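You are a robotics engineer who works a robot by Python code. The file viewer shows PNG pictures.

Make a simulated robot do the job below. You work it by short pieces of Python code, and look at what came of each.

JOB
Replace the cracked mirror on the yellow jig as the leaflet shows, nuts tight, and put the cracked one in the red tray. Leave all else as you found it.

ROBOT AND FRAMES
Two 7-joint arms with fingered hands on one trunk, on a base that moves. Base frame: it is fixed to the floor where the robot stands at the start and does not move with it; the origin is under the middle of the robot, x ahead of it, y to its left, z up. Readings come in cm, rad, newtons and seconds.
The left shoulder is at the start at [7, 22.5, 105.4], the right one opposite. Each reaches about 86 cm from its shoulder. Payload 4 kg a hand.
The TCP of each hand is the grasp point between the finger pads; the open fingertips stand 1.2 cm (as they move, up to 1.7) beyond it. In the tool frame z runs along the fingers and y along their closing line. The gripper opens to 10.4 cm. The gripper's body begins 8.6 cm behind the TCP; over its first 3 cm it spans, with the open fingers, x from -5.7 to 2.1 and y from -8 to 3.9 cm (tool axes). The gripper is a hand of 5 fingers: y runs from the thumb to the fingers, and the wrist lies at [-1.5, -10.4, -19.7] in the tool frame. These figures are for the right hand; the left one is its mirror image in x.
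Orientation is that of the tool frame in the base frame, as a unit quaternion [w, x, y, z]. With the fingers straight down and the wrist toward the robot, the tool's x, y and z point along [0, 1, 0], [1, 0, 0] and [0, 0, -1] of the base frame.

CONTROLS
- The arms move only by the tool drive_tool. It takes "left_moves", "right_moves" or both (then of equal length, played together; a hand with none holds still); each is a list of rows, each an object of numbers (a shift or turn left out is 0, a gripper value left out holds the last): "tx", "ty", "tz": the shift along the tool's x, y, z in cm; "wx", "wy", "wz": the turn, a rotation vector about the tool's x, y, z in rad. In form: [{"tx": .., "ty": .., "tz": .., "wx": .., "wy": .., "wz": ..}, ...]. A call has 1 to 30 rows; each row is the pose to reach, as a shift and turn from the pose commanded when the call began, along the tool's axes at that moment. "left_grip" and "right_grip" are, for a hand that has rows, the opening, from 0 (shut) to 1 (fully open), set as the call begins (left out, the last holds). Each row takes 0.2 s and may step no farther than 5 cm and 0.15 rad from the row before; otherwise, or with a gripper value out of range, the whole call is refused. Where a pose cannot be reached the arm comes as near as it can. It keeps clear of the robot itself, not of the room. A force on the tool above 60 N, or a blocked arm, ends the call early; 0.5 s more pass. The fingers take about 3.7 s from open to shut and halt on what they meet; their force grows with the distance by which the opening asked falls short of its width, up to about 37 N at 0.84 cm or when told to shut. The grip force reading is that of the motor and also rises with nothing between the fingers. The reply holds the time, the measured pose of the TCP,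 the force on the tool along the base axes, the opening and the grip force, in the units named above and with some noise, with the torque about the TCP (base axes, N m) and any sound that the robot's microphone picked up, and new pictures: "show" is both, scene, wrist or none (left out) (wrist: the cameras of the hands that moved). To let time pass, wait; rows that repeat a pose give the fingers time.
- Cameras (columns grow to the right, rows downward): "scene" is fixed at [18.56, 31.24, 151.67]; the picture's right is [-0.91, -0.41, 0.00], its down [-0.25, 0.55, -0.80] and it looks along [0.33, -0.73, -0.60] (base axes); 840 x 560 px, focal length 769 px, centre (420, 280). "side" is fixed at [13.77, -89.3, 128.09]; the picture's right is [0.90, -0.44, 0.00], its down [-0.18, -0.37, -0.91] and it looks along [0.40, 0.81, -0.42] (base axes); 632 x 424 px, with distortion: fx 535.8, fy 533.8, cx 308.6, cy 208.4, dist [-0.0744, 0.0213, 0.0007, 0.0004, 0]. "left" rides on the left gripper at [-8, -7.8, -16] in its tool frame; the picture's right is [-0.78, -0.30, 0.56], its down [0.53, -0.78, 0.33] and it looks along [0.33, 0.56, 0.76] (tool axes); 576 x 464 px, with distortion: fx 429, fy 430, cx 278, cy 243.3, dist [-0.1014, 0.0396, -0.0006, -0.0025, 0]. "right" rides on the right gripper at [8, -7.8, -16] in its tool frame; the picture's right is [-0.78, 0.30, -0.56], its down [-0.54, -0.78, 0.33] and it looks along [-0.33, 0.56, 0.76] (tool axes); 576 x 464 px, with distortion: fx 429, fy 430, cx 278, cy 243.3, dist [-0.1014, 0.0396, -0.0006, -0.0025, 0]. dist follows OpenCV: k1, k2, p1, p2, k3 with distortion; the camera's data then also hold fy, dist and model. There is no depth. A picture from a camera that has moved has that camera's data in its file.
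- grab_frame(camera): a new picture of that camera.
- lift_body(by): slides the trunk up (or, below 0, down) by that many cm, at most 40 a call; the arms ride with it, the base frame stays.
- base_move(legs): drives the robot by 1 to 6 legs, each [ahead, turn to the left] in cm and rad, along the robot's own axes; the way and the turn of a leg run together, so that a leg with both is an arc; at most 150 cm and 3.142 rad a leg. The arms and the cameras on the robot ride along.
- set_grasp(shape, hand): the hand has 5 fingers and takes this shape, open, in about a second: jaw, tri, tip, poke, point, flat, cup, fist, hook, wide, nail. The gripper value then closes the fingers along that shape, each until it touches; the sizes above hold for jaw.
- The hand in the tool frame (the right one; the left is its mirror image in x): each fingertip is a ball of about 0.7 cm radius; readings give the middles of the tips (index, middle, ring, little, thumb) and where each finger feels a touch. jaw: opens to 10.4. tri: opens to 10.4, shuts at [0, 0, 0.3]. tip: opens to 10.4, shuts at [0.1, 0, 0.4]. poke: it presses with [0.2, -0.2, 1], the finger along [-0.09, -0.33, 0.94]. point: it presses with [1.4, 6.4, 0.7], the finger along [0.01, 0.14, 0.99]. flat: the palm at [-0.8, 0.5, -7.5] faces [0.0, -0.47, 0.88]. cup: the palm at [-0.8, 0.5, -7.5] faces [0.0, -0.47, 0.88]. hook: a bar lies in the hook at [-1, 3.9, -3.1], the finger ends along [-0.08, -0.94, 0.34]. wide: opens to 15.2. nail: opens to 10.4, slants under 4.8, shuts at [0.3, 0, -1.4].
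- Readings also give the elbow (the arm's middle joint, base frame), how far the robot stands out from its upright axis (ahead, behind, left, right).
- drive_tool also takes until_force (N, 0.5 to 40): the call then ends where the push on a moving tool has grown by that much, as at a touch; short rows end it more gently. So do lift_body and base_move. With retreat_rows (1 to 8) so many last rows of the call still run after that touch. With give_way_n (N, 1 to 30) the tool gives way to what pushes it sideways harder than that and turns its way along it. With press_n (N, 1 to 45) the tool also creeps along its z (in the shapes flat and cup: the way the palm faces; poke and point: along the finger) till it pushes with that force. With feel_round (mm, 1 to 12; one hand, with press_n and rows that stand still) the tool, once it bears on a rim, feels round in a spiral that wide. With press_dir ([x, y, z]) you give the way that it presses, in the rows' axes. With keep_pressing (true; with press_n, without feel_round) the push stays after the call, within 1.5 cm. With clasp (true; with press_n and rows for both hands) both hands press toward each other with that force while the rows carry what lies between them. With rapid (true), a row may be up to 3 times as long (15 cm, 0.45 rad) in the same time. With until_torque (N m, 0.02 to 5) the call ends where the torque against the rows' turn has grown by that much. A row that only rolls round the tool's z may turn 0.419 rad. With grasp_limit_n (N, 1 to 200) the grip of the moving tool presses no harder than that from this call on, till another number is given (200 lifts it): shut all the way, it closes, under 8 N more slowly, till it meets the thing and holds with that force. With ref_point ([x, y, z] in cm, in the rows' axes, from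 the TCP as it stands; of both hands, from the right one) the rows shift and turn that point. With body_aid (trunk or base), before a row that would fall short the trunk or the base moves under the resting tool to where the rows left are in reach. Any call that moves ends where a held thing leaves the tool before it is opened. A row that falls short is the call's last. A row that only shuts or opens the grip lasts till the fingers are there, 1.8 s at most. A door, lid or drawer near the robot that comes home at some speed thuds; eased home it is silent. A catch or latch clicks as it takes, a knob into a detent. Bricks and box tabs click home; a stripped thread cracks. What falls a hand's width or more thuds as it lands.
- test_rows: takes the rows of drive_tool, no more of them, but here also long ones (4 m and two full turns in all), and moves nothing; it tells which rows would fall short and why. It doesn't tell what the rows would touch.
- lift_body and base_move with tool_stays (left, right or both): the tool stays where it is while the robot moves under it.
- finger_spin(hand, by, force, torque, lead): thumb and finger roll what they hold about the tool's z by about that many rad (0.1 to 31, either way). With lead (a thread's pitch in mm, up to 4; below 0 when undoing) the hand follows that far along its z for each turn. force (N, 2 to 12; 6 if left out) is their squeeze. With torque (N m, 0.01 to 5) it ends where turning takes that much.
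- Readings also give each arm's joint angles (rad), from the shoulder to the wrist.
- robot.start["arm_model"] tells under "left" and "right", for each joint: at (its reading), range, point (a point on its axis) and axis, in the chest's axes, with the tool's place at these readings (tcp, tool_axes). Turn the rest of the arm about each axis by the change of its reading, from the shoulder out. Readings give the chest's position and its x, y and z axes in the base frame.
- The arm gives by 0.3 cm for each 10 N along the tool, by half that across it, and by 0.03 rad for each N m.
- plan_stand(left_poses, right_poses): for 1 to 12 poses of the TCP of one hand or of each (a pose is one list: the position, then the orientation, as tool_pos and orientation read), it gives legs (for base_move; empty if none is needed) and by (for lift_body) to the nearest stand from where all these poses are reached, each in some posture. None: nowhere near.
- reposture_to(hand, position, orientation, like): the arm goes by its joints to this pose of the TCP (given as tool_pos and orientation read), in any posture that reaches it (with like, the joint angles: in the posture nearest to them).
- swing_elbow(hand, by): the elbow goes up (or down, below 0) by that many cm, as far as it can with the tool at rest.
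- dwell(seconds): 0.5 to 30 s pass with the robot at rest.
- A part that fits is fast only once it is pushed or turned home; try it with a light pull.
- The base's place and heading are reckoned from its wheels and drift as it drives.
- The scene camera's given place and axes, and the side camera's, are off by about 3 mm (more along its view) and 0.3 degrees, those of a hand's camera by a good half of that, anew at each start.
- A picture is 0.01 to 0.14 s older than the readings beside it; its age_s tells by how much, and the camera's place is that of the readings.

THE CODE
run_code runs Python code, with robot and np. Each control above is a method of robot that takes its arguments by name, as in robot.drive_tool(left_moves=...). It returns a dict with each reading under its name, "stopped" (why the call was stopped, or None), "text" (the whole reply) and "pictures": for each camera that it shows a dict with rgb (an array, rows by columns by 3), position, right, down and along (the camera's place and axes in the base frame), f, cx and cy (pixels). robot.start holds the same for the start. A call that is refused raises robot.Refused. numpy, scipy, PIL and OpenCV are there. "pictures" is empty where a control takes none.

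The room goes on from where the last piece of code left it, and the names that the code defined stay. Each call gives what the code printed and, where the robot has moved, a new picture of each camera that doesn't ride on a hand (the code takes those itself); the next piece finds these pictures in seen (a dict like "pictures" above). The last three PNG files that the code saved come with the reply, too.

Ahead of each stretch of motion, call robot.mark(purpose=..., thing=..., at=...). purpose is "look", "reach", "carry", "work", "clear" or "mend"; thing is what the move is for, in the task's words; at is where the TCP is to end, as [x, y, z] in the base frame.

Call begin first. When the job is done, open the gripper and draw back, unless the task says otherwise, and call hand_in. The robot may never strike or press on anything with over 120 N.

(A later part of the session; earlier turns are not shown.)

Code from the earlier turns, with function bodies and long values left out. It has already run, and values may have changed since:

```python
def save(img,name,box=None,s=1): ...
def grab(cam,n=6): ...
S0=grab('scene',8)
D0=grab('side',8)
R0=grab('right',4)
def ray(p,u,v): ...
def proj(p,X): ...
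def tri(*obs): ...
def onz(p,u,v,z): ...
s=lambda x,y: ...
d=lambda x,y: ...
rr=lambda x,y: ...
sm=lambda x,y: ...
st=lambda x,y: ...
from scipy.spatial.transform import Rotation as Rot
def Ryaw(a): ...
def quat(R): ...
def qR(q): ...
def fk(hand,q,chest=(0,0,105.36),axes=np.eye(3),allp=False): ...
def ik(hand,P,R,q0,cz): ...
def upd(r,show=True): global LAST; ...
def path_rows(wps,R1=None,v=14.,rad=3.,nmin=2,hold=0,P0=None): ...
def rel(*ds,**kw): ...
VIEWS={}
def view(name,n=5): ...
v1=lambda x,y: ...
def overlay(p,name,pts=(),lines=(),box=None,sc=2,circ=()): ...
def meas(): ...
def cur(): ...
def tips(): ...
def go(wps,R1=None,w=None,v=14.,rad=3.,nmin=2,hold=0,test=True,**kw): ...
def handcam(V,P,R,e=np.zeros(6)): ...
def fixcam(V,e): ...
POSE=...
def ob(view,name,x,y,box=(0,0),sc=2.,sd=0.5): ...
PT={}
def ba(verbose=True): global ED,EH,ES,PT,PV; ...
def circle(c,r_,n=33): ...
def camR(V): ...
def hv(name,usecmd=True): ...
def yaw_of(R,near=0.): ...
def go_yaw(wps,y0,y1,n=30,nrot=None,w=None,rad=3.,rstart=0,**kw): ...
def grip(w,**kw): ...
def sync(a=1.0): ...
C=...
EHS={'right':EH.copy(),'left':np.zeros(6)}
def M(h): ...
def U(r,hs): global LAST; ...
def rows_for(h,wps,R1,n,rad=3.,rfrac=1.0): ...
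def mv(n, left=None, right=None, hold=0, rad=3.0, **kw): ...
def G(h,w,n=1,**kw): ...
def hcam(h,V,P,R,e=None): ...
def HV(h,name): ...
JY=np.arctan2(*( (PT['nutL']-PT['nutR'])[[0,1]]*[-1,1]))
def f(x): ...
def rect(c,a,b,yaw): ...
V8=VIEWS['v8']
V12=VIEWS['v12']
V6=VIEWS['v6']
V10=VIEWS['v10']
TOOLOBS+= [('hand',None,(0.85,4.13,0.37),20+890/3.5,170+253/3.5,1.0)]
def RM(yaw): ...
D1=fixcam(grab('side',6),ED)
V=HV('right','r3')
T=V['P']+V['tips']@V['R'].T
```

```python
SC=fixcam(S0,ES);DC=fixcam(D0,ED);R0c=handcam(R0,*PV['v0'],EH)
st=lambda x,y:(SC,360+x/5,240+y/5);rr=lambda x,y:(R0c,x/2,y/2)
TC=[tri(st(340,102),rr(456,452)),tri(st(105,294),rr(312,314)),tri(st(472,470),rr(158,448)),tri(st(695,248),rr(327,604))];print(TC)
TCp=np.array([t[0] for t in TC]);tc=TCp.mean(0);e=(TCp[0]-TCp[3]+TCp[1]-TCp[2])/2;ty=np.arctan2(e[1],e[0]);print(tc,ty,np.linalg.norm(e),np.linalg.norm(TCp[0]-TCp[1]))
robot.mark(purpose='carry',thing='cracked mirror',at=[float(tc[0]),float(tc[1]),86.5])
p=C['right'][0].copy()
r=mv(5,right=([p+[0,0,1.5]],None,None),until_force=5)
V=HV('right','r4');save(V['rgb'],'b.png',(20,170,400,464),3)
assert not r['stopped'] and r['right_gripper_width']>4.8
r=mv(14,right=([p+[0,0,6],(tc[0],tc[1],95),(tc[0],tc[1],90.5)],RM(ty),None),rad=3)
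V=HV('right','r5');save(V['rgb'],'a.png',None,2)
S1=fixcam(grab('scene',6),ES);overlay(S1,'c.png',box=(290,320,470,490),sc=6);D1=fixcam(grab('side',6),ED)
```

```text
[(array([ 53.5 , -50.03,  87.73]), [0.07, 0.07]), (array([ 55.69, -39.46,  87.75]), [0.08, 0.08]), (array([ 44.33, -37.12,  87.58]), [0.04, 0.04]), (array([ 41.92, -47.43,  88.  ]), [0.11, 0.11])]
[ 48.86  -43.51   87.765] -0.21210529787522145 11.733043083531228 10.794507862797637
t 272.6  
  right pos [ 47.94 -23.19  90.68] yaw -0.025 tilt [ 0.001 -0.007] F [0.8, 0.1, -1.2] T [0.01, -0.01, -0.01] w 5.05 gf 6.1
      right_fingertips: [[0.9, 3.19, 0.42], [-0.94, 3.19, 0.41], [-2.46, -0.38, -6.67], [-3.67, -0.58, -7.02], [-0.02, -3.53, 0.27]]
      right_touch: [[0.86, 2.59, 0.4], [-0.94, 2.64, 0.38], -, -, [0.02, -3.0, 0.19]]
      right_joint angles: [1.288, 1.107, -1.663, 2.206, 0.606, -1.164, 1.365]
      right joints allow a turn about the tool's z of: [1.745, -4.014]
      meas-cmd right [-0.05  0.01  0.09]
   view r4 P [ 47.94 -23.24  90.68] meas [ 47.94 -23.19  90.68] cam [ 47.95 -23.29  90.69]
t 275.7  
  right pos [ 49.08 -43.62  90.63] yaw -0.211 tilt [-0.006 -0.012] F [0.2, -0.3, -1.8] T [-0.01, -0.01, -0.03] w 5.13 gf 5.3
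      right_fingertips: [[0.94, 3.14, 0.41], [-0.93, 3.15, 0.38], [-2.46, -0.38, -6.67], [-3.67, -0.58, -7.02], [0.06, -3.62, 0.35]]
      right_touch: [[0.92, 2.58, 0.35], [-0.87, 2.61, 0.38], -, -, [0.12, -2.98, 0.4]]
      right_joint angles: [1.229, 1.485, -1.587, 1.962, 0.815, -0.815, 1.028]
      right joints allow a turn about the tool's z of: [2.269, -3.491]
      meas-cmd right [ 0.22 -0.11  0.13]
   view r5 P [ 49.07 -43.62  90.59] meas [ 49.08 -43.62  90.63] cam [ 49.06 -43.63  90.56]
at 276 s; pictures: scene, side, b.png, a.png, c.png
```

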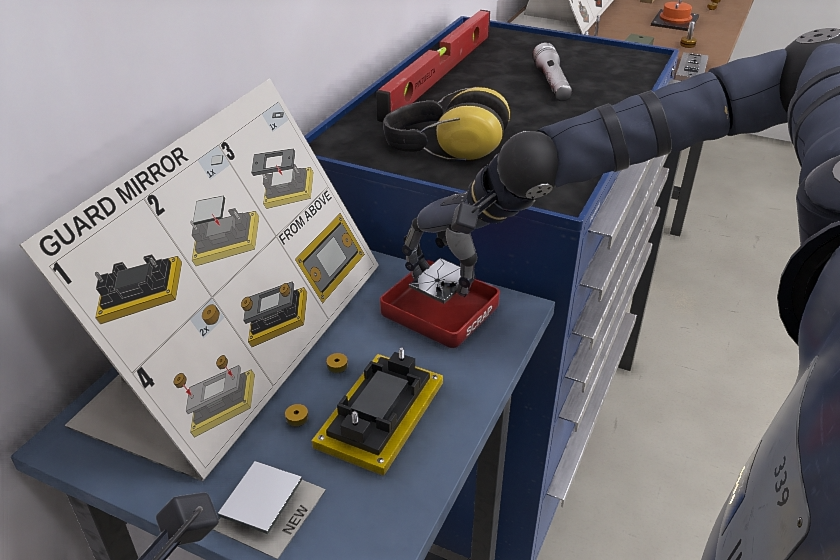

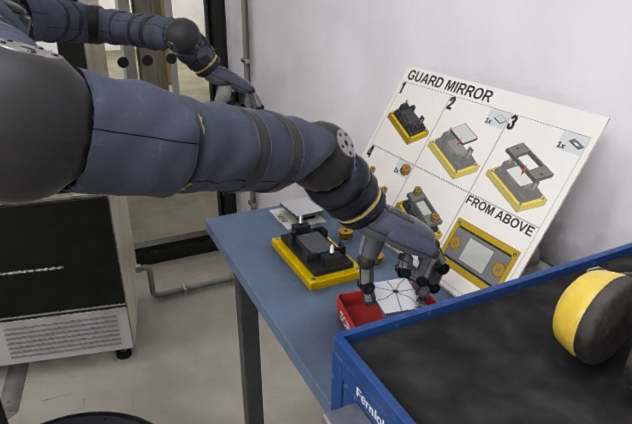

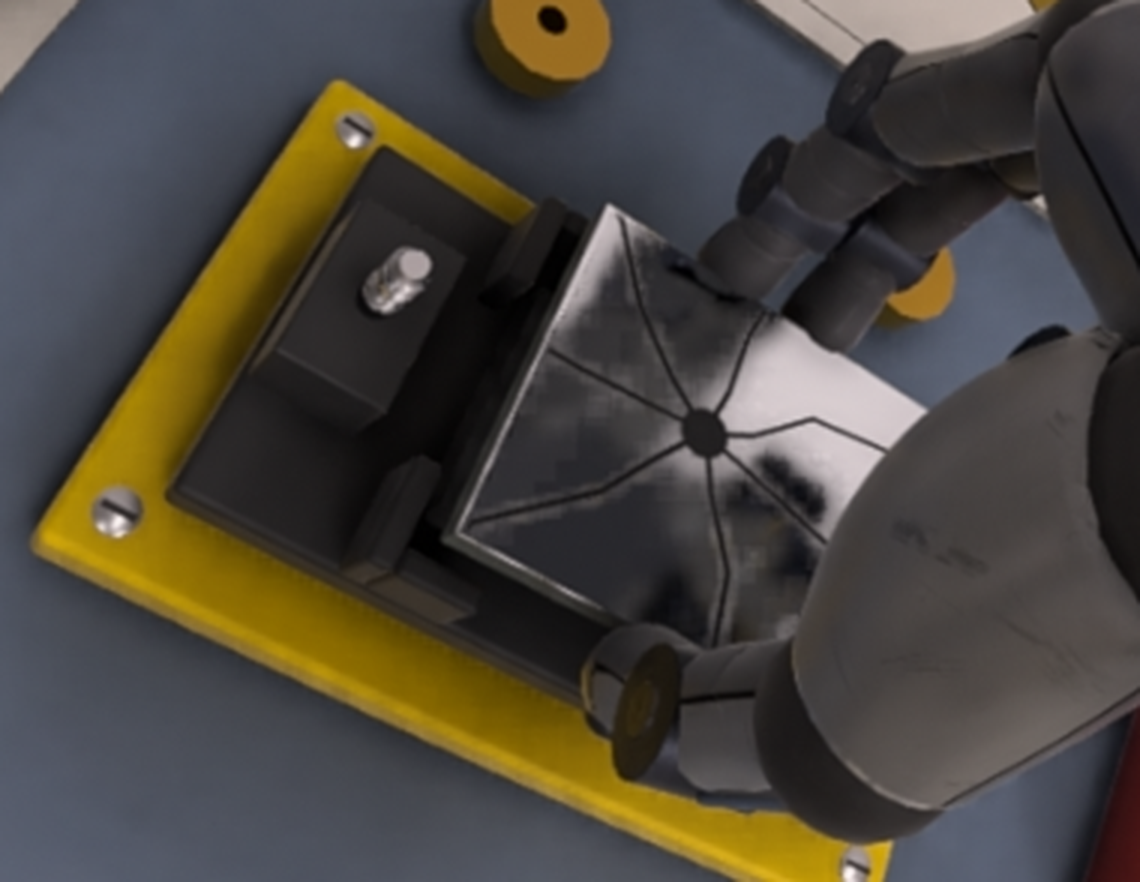

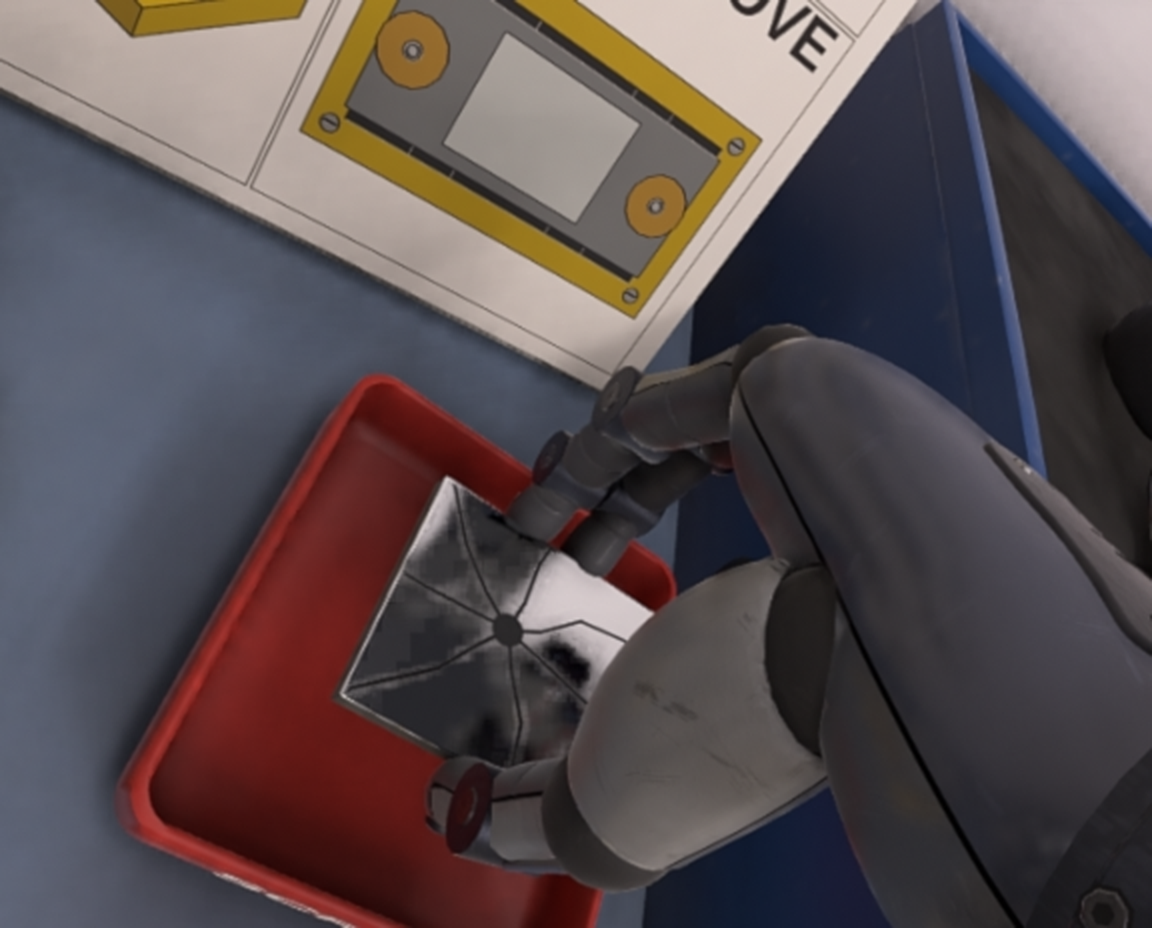

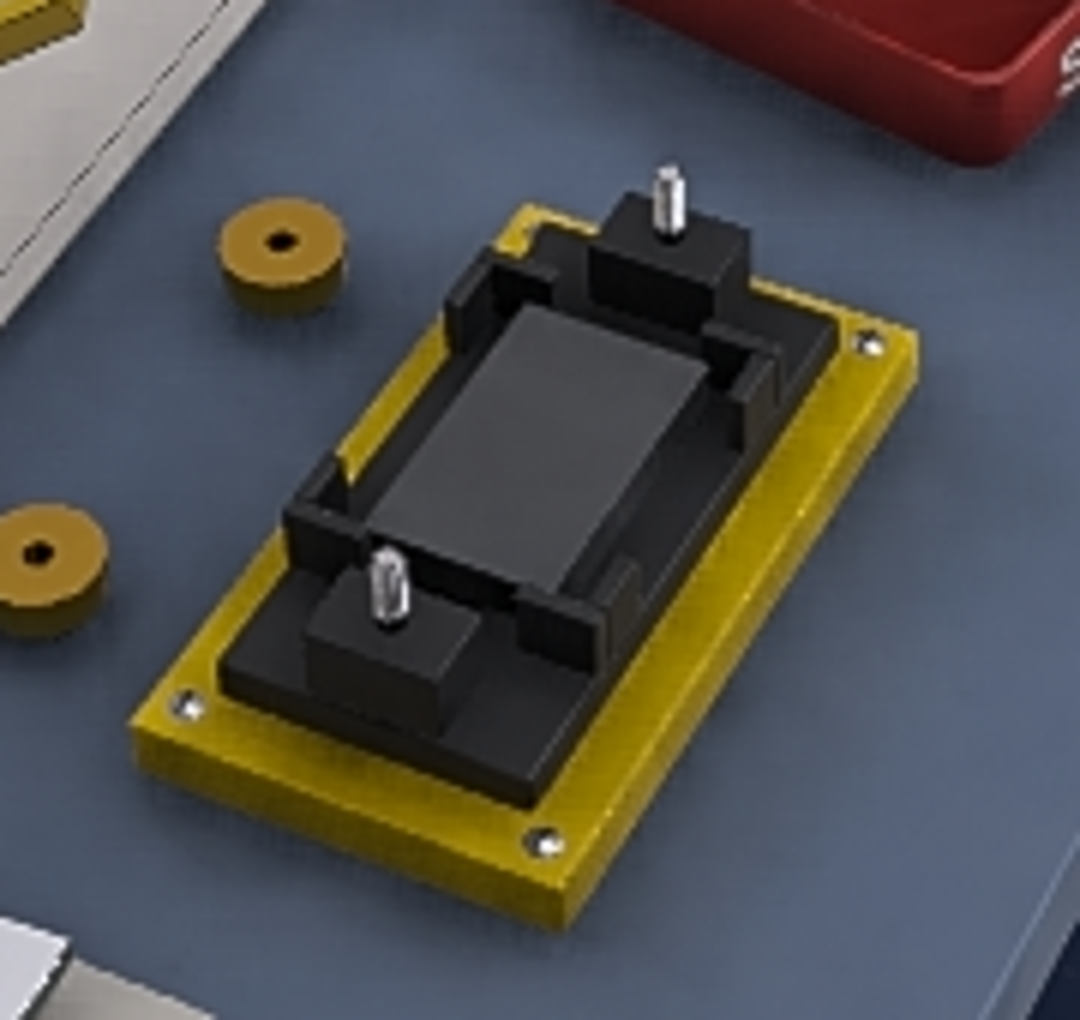

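```python
S_empty=S1;D_empty=D1
r=mv(6,right=([(tc[0]-0.15,tc[1]+0.1,86.9)],None,None),until_force=4)
assert not r['stopped']
r=mv(6,right=([(tc[0]-0.15,tc[1]+0.1,85.95)],None,None),until_force=2)
V=HV('right','r6');save(V['rgb'],'b.png',None,1.5)
assert M('right')[0][2]<86.7
robot.mark(purpose='clear',thing='cracked mirror',at=[float(tc[0]),float(tc[1]),94])
r=mv(1,right=([C['right'][0]+[0,0,0.12]],None,6.7),hold=3)
robot.mark(purpose='reach',thing='new mirror',at=[53.42,-6.85,87.05])
p=C['right'][0].copy()
r=mv(18,right=([(p[0],p[1],96),(53.42,-6.85,96),(53.42,-6.85,90)],RM(0.04),None),rad=4)
V=HV('right','r7');T=V['P']+V['tips']@V['R'].T
overlay(V,'a.png',pts=[PT[k] for k in PT if k[0] in 'mc'],circ=[(T[0],.7),(T[1],.7),(T[4],.8)],box=(20,170,400,464),sc=3.5)
S1=fixcam(grab('scene',6),ES);overlay(S1,'c.png',box=(360,240,520,360),sc=6)
```

```text
t 277.8  
  right pos [ 48.89 -43.42  87.18] yaw -0.211 tilt [-0.006 -0.012] F [0.0, 0.6, -0.7] T [0.0, 0.05, 0.01] w 5.13 gf 6.3
      right_fingertips: [[0.94, 3.14, 0.41], [-0.93, 3.15, 0.38], [-2.46, -0.38, -6.67], [-3.67, -0.58, -7.02], [0.06, -3.62, 0.35]]
      right_touch: [[0.92, 2.57, 0.44], [-0.87, 2.6, 0.35], -, -, [0.11, -2.99, 0.39]]
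      right_joint angles: [1.155, 1.449, -1.616, 1.922, 0.705, -0.749, 1.122]
      right joints allow a turn about the tool's z of: [2.269, -0.349]
      meas-cmd right [ 0.18 -0.01  0.28]
t 279.2 STOP stopped in row 4 (right hand): the force on the tool changed by as much as was asked; the commanded pose now lies on the row's line, as far along as the tool got
  right pos [ 48.75 -43.41  86.7 ] yaw -0.211 tilt [-0.006 -0.012] F [-0.1, -1.4, 0.1] T [-0.02, 0.02, 0.02] w 5.07 gf 6.3
      right_fingertips: [[0.86, 3.21, 0.38], [-0.77, 3.19, 0.45], [-2.46, -0.38, -6.67], [-3.67, -0.58, -7.02], [0.01, -3.58, 0.27]]
      right_touch: [[0.91, 2.55, 0.34], [-0.87, 2.71, 0.44], -, -, [0.07, -2.86, 0.33]]
      right_joint angles: [1.234, 1.443, -1.712, 1.916, 0.696, -0.737, 1.141]
      right joints allow a turn about the tool's z of: [2.443, -0.349]
      meas-cmd right [0.04 0.   0.  ]
   view r6 P [ 48.82 -43.45  86.68] meas [ 48.75 -43.41  86.7 ] cam [ 48.89 -43.5   86.67]
Traceback (most recent call last):
  File "code30", line 7, in <module>
    assert M('right')[0][2]<86.7
           ^^^^^^^^^^^^^^^^^^^^^
AssertionError
at 279 s; pictures: scene, side, b.png
```

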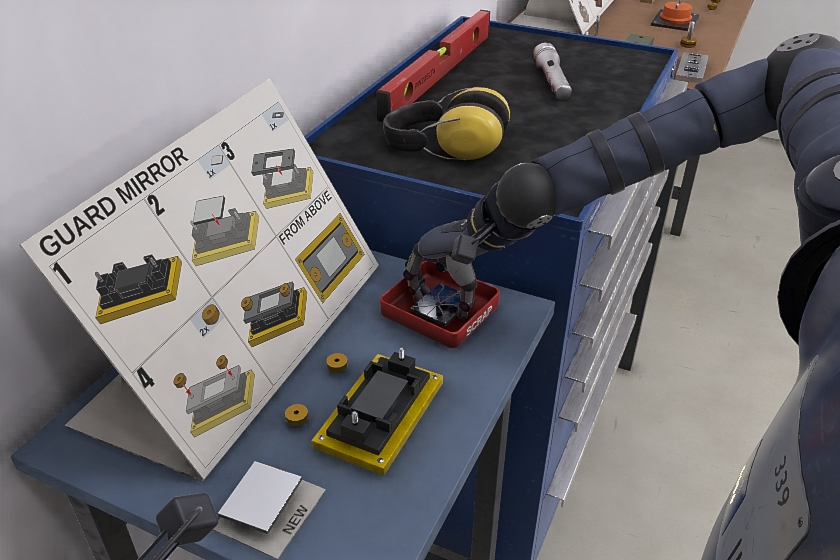

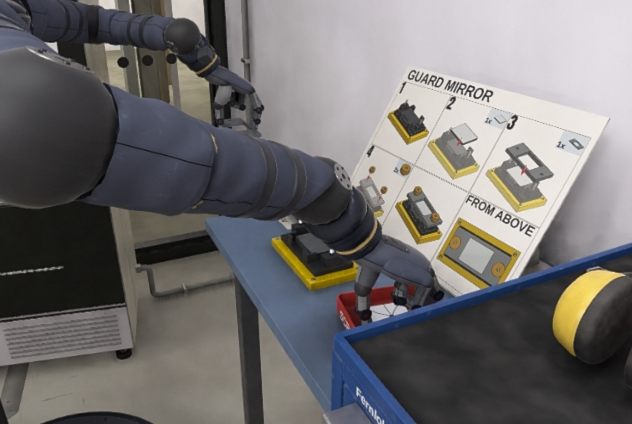

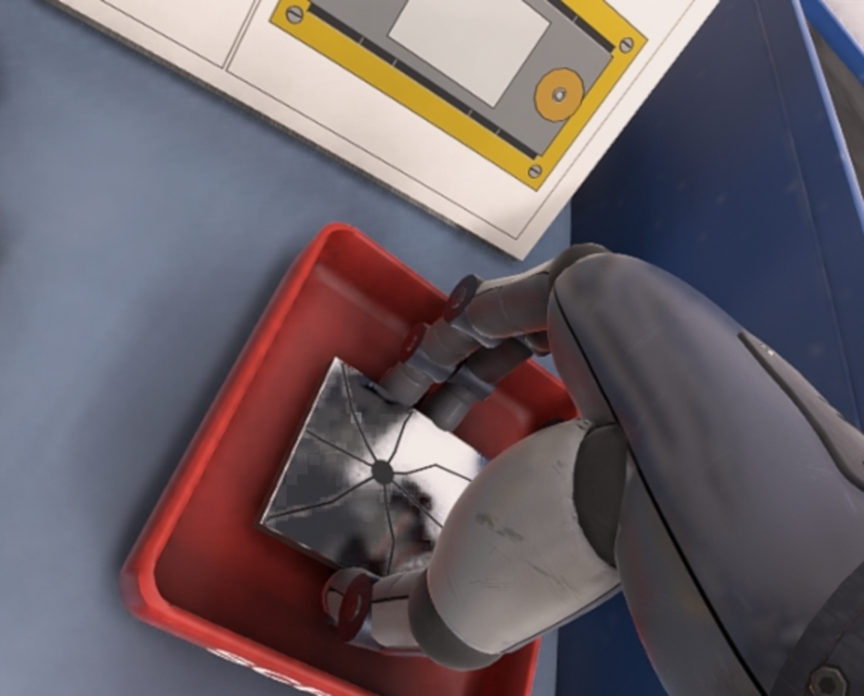

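```python
robot.mark(purpose='clear',thing='cracked mirror',at=[float(tc[0]),float(tc[1]),94])
C['right'][0]=np.array([48.75,-43.42,86.6])
r=G('right',6.6)
robot.mark(purpose='reach',thing='new mirror',at=[53.42,-6.85,87.05])
p=C['right'][0].copy()
r=mv(18,right=([(p[0],p[1],96),(53.42,-6.85,96),(53.42,-6.85,90)],RM(0.04),None),rad=4)
V=HV('right','r7');T=V['P']+V['tips']@V['R'].T
overlay(V,'a.png',pts=[PT[k] for k in PT if k[0] in 'mc'],circ=[(T[0],.7),(T[1],.7),(T[4],.8)],box=(20,170,400,464),sc=3.5)
S1=fixcam(grab('scene',6),ES);overlay(S1,'c.png',box=(360,240,520,360),sc=6)
```

```text
t 280.7  
  right pos [ 48.75 -43.41  86.74] yaw -0.211 tilt [-0.006 -0.012] F [-0.3, -0.4, 0.1] T [0.01, 0.0, -0.01] w 6.67 gf 0.0
      right_mean force: [0.14, -0.14, -0.23]
      right_fingertips: [[0.88, 3.9, 0.38], [-0.8, 4.04, 0.42], [-2.5, -0.83, -5.67], [-3.55, -0.8, -6.38], [-0.02, -4.08, 0.24]]
      right_joint angles: [1.234, 1.443, -1.71, 1.916, 0.695, -0.737, 1.141]
      right joints allow a turn about the tool's z of: [2.443, -0.349]
t 284.7  
  right pos [53.17 -6.77 90.04] yaw 0.034 tilt [-0.001 -0.018] F [-0.7, 0.5, -0.6] T [-0.01, 0.01, -0.01] w 6.67 gf 0.0
      right_fingertips: [[0.82, 4.02, 0.35], [-0.8, 4.04, 0.42], [-2.51, -0.67, -5.57], [-3.69, -0.73, -6.27], [-0.02, -4.08, 0.24]]
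      right_joint angles: [1.311, 0.562, -1.655, 1.918, 0.618, -1.335, 1.477]
      right joints allow a turn about the tool's z of: [1.92, -3.84]
      meas-cmd right [-0.25  0.08  0.04]
   view r7 P [53.22 -6.78 90.03] meas [53.17 -6.77 90.04] cam [53.28 -6.78 90.02]
at 285 s; pictures: scene, side, a.png, c.png
```

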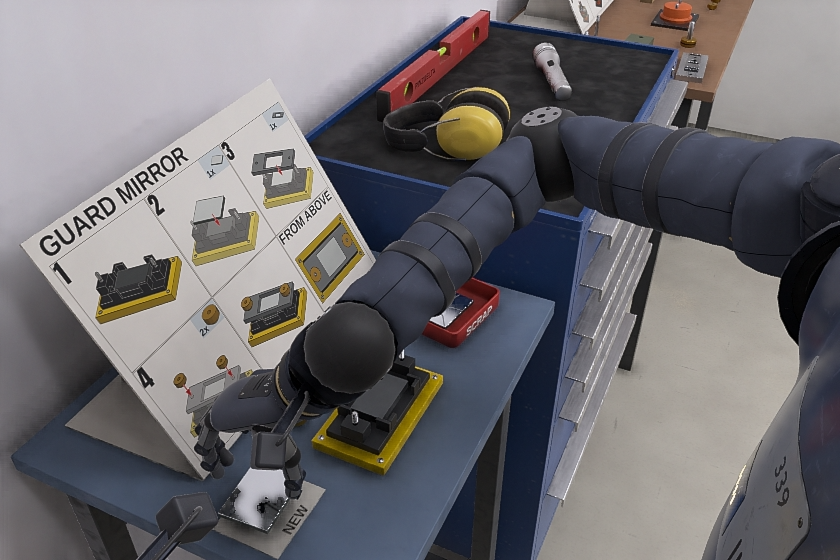

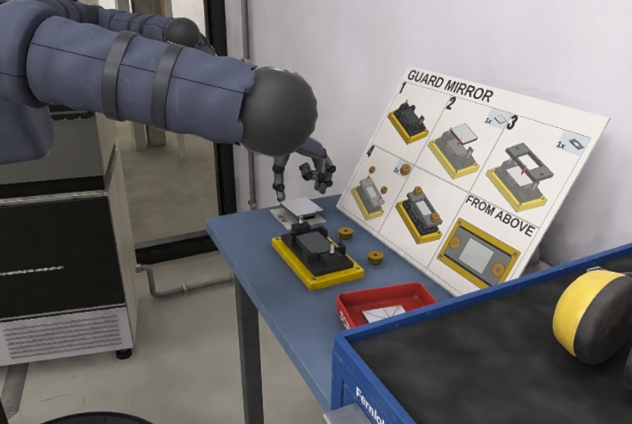

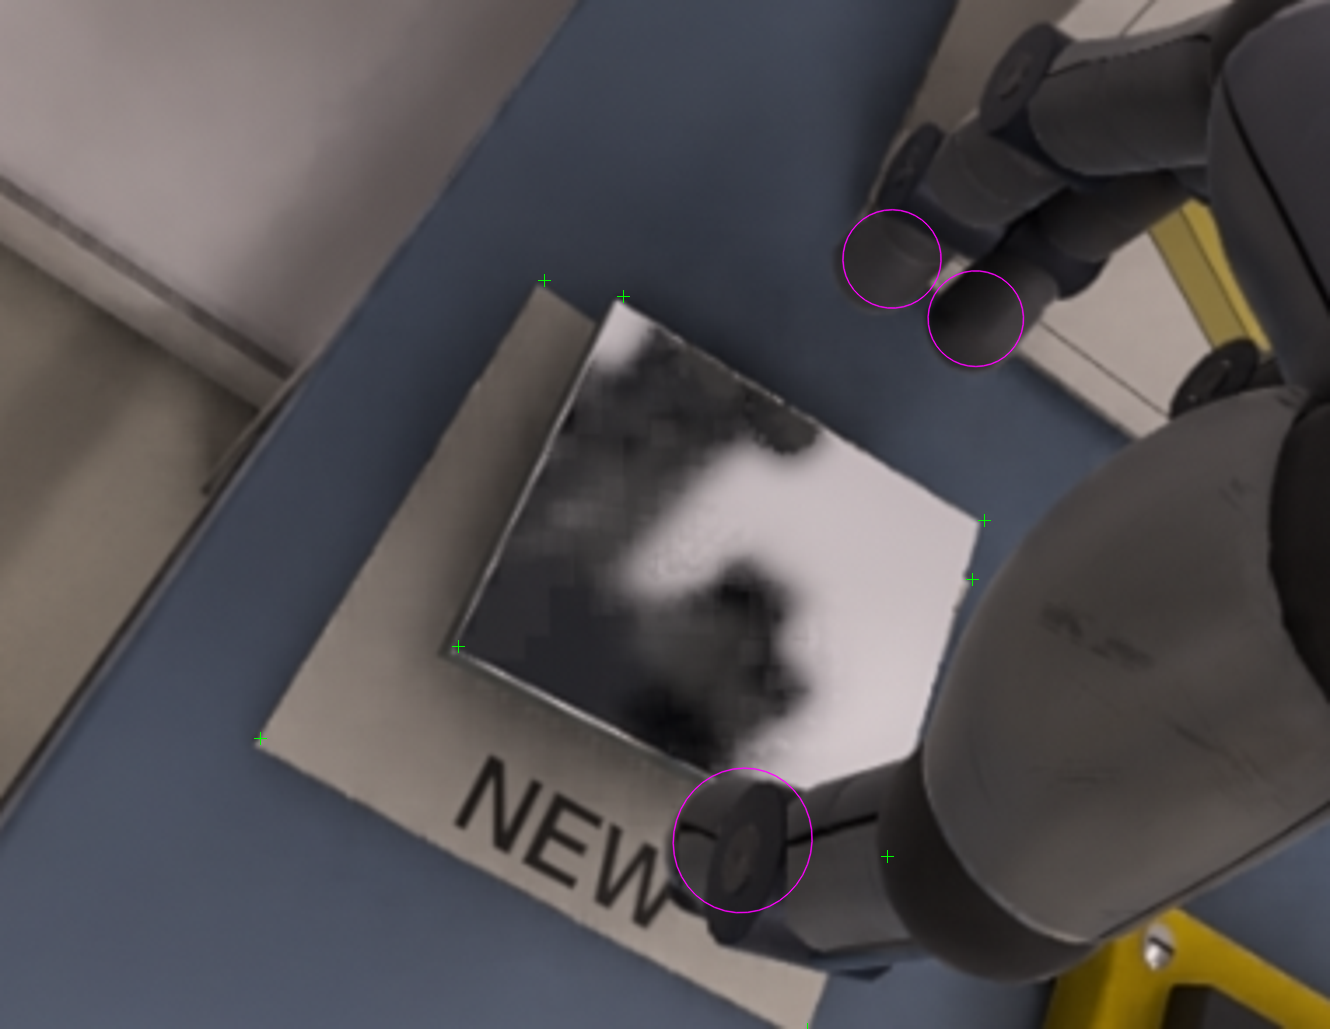

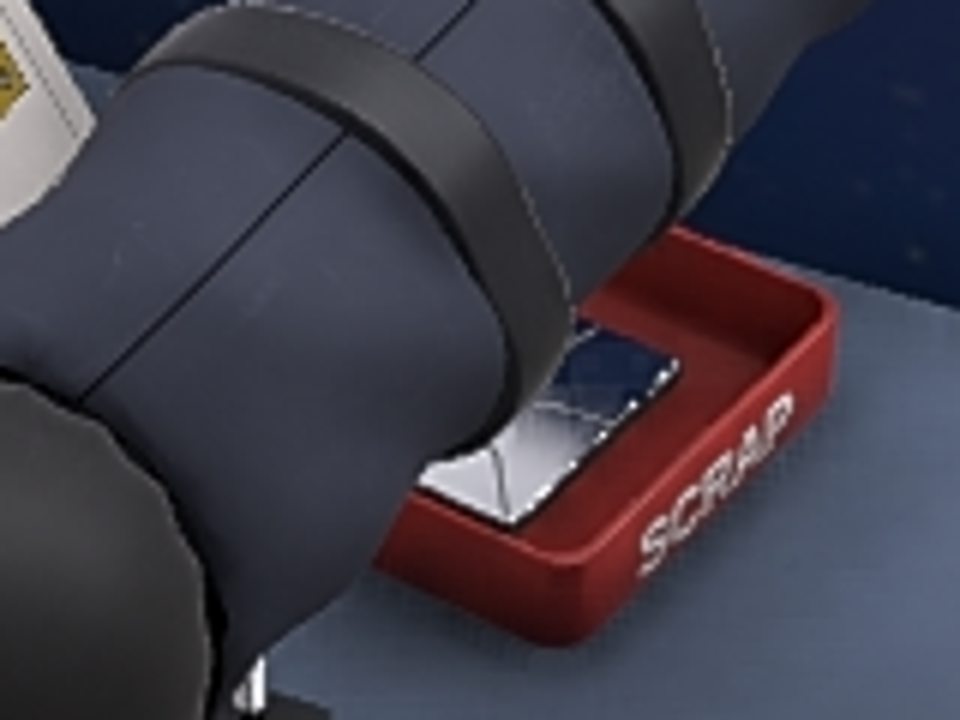

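```python
B=((20,170),3.5)
V=VIEWS['r7'];POSE['r7']=(V['P'],V['R'])
for n,q in dict(mFL=(618,298),mFR=(982,522),mNL=(451,649),cFL=(540,283),cNL=(254,743),sFL=(1158,947)).items(): ob('r7',n,*q,*B)
V=VIEWS['r2'];POSE['r2']=(V['P'],V['R'])
for n,q in dict(sFL=(456,103),sNL=(166,571),sNR=(1071,1012),crack=(831,492),oFL=(723,222),oNL=(543,609),studL=(543,259),tnR=(1123,276)).items(): ob('r2',n,*q,*B)
V=VIEWS['r3'];POSE['r3']=(V['P'],V['R'])
for n,q in dict(sFL=(450,112),sNL=(161,578),sNR=(1063,1015),studL=(534,268),tnR=(1117,286)).items(): ob('r3',n,*q,*B)
ba(False);EHS['right']=EH.copy()
for k in ('mFL','mFR','mNL','mNR','oFL','oNL','oFR','crack','studL'): print(k,PT[k].round(2))
for k in ('r2','r3','r7'): print(k,PV[k][0].round(2),yaw_of(PV[k][1]).round(3))
MC=np.mean([PT[k] for k in('mFL','mFR','mNL','mNR')],0);print(MC)
```

```text
mFL [55.95 -3.28 86.8 ]
mFR [ 56.16 -10.23  86.95]
mNL [50.31 -3.55 86.81]
mNR [ 50.61 -10.47  86.95]
oFL [ 50.71 -19.8   88.99]
oNL [ 45.15 -19.71  88.88]
oFR [ 50.47 -26.71  89.1 ]
crack [ 48.14 -22.56  88.95]
studL [ 48.01 -17.66  90.61]
r2 [ 47.91 -23.13  88.97] -0.026
r3 [ 47.96 -23.13  89.15] -0.026
r7 [53.27 -6.79 90.04] 0.034
[53.25711528 -6.88351351 86.87783515]
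at 285 s; pictures: none, as the robot has not moved
```

```python
Rn=Rot.from_rotvec([0.001,0.005,0]).as_matrix()@RM(0.044)
r=mv(6,right=([(53.56,-6.88,87.0)],Rn,None),until_force=4)
V=HV('right','r8');T=V['P']+V['tips']@V['R'].T;print(T.round(2))
overlay(V,'a.png',pts=[PT[k] for k in PT if k[0] in 'mc'],circ=[(T[0],.7),(T[1],.7),(T[4],.8)],box=(20,170,400,464),sc=3.5)
D1=fixcam(grab('side',6),ED)
overlay(D1,'b.png',box=(255,170,355,250),sc=10)
```

```text
t 286.4  
  right pos [53.52 -6.77 87.01] yaw 0.042 tilt [-0.005 -0.009] F [0.3, 0.4, -0.3] T [0.03, -0.02, -0.05] w 6.67 gf 0.1
      right_fingertips: [[0.82, 4.02, 0.35], [-0.8, 4.04, 0.42], [-2.51, -0.67, -5.57], [-3.69, -0.73, -6.27], [-0.02, -4.08, 0.24]]
      right_joint angles: [1.257, 0.55, -1.674, 1.866, 0.567, -1.285, 1.471]
      right joints allow a turn about the tool's z of: [1.92, -0.873]
      meas-cmd right [-0.04  0.11  0.01]
   view r8 P [53.48 -6.77 87.  ] meas [53.52 -6.77 87.01] cam [53.45 -6.76 87.  ]
[[ 57.47  -5.78  86.69]
 [ 57.56  -7.4   86.63]
 [ 52.87  -9.27  92.58]
 [ 52.85 -10.45  93.29]
 [ 49.41  -6.96  86.73]]
at 286 s; pictures: scene, side, a.png, b.png
```

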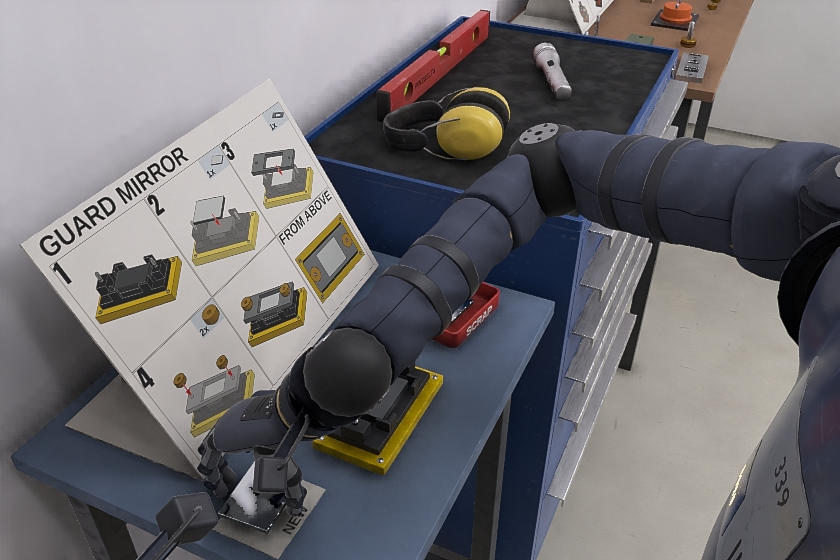

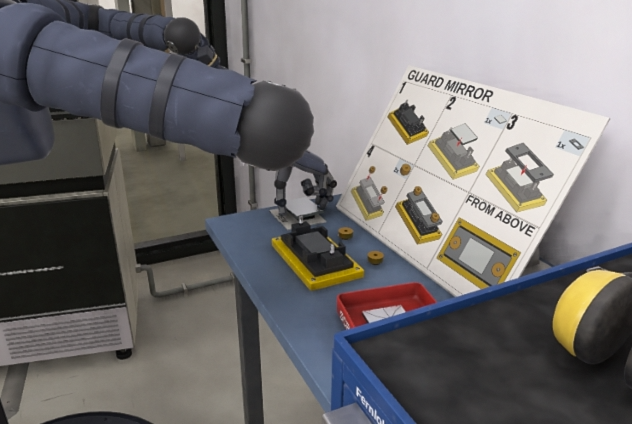

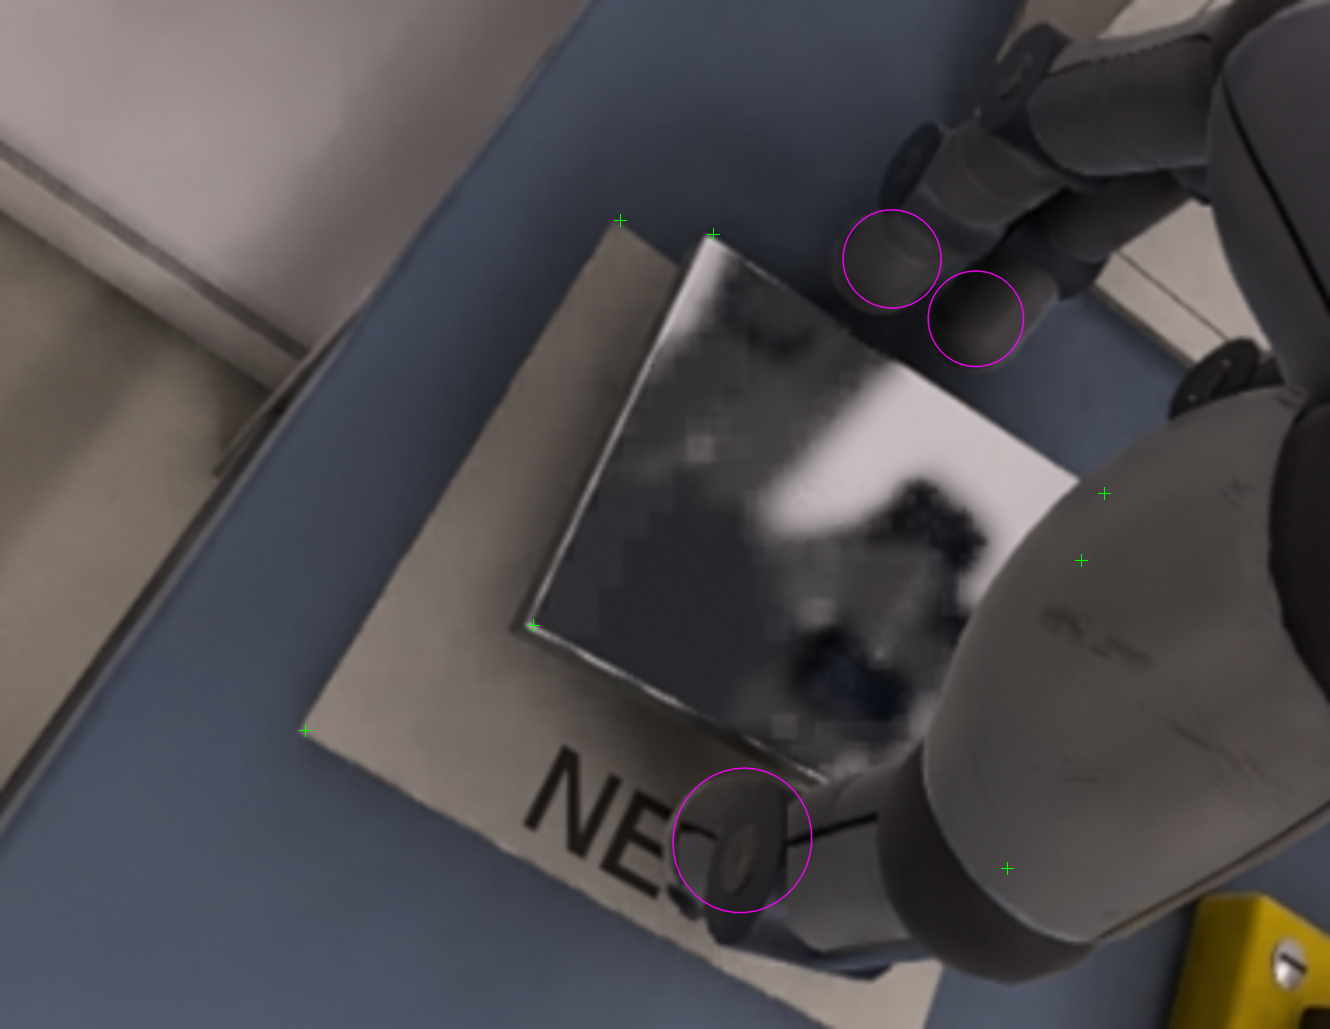

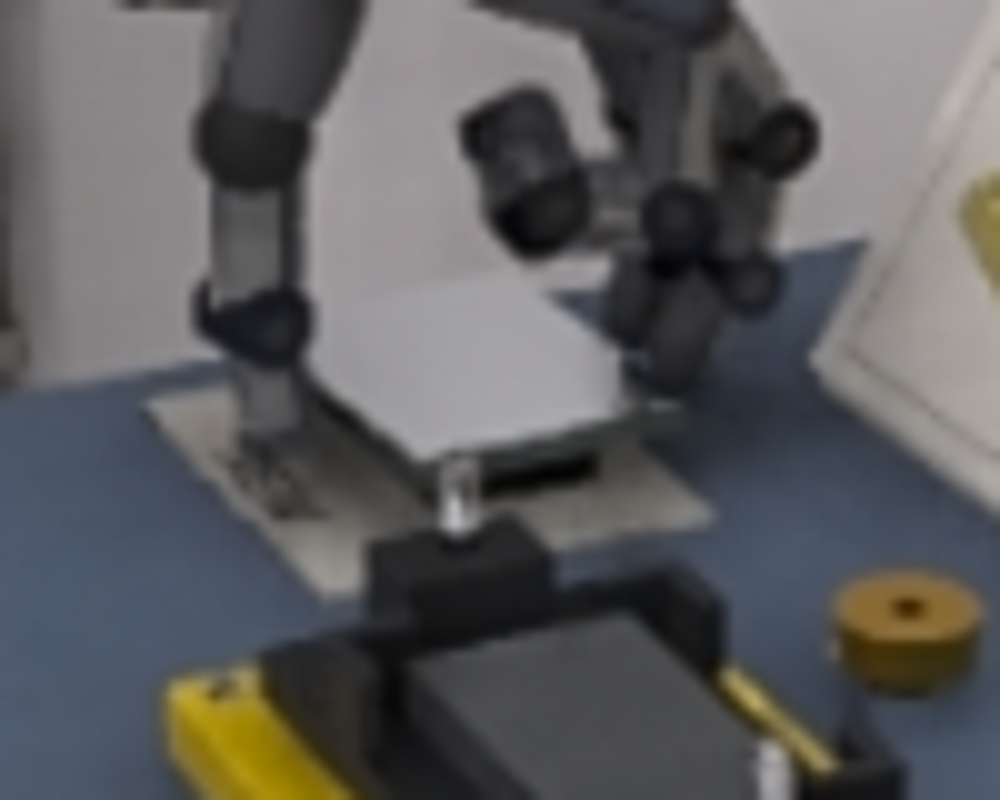

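```python
r=mv(1,right=([C['right'][0]+[-0.05,0,-0.06]],None,0),hold=5,grasp_limit_n=6)
V=HV('right','r9');save(V['rgb'],'b.png',(20,170,400,464),3.5)
assert r['right_gripper_width']>4.8 and r['right_grasp_force']>4
robot.mark(purpose='carry',thing='new mirror',at=[47.97,-23.15,89.1])
p=C['right'][0].copy()
r=mv(4,right=([p+[0,0,1.5]],None,None))
assert not r['stopped'] and r['right_gripper_width']>4.8
Rs=Rot.from_rotvec([0.001,0.003,0]).as_matrix()@RM(JY)
r=mv(16,right=([(p[0],p[1],95.5),(48.0,-23.2,95.5),(48.0,-23.2,90.5)],Rs,None),rad=3)
V=HV('right','r10')
overlay(V,'a.png',pts=[PT[k] for k in PT if k[0] in 's'],box=(20,170,400,464),sc=3.5)
V=HV('left','l5');im=np.hstack([VIEWS['l3']['rgb'][170:440,220:500],V['rgb'][170:440,220:500]]);save(im,'c.png',None,2.5)
```

```text
t 288.5  
  right pos [53.47 -6.71 87.04] yaw 0.042 tilt [-0.005 -0.009] F [0.8, 0.3, -0.1] T [0.02, -0.01, -0.03] w 5.04 gf 5.7
      right_mean force: [0.37, -0.1, 0.14]
      right_fingertips: [[0.9, 3.14, 0.42], [-0.84, 3.15, 0.34], [-2.54, -0.56, -6.41], [-3.76, -0.55, -7.01], [-0.02, -3.65, 0.32]]
      right_touch: [[0.84, 2.58, 0.41], [-0.76, 2.71, 0.41], -, -, [-0.11, -2.95, 0.32]]
      right_joint angles: [1.255, 0.552, -1.674, 1.869, 0.565, -1.286, 1.473]
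      right joints allow a turn about the tool's z of: [1.92, -0.873]
      meas-cmd right [-0.04  0.17  0.1 ]
   view r9 P [53.44 -6.79 87.04] meas [53.47 -6.71 87.04] cam [53.42 -6.88 87.04]
t 289.7  
  right pos [53.51 -6.96 88.45] yaw 0.042 tilt [-0.005 -0.009] F [-0.3, 0.2, -1.4] T [0.01, 0.02, 0.02] w 5.04 gf 6.3
      right_fingertips: [[0.9, 3.14, 0.42], [-0.76, 3.1, 0.45], [-2.44, -0.52, -6.53], [-3.67, -0.53, -7.1], [-0.02, -3.65, 0.32]]
      right_touch: [[0.94, 2.59, 0.4], [-0.81, 2.61, 0.43], -, -, [0.03, -3.01, 0.32]]
      right_joint angles: [1.276, 0.56, -1.655, 1.888, 0.595, -1.307, 1.459]
      right joints allow a turn about the tool's z of: [1.92, -3.84]
      meas-cmd right [-0.   -0.08  0.01]
t 293.4  
  right pos [ 47.95 -23.22  90.57] yaw -0.025 tilt [-0.003 -0.008] F [0.1, 1.0, -0.5] T [0.01, -0.01, -0.03] w 5.07 gf 5.8
      right_fingertips: [[0.9, 3.14, 0.42], [-0.95, 3.15, 0.39], [-2.44, -0.52, -6.53], [-3.67, -0.53, -7.1], [-0.02, -3.65, 0.32]]
      right_touch: [[0.89, 2.64, 0.39], [-0.82, 2.53, 0.39], -, -, [0.08, -3.03, 0.3]]
      right_joint angles: [1.269, 1.105, -1.649, 2.206, 0.597, -1.169, 1.361]
      right joints allow a turn about the tool's z of: [1.745, -4.014]
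      meas-cmd right [-0.05 -0.02  0.07]
   view r10 P [ 47.91 -23.16  90.55] meas [ 47.95 -23.22  90.57] cam [ 47.88 -23.09  90.53]
   view l5 P [50.9  20.16 95.97] meas [50.9  20.13 95.96] cam [50.91 20.19 95.99]
at 293 s; pictures: scene, side, b.png, a.png, c.png
```

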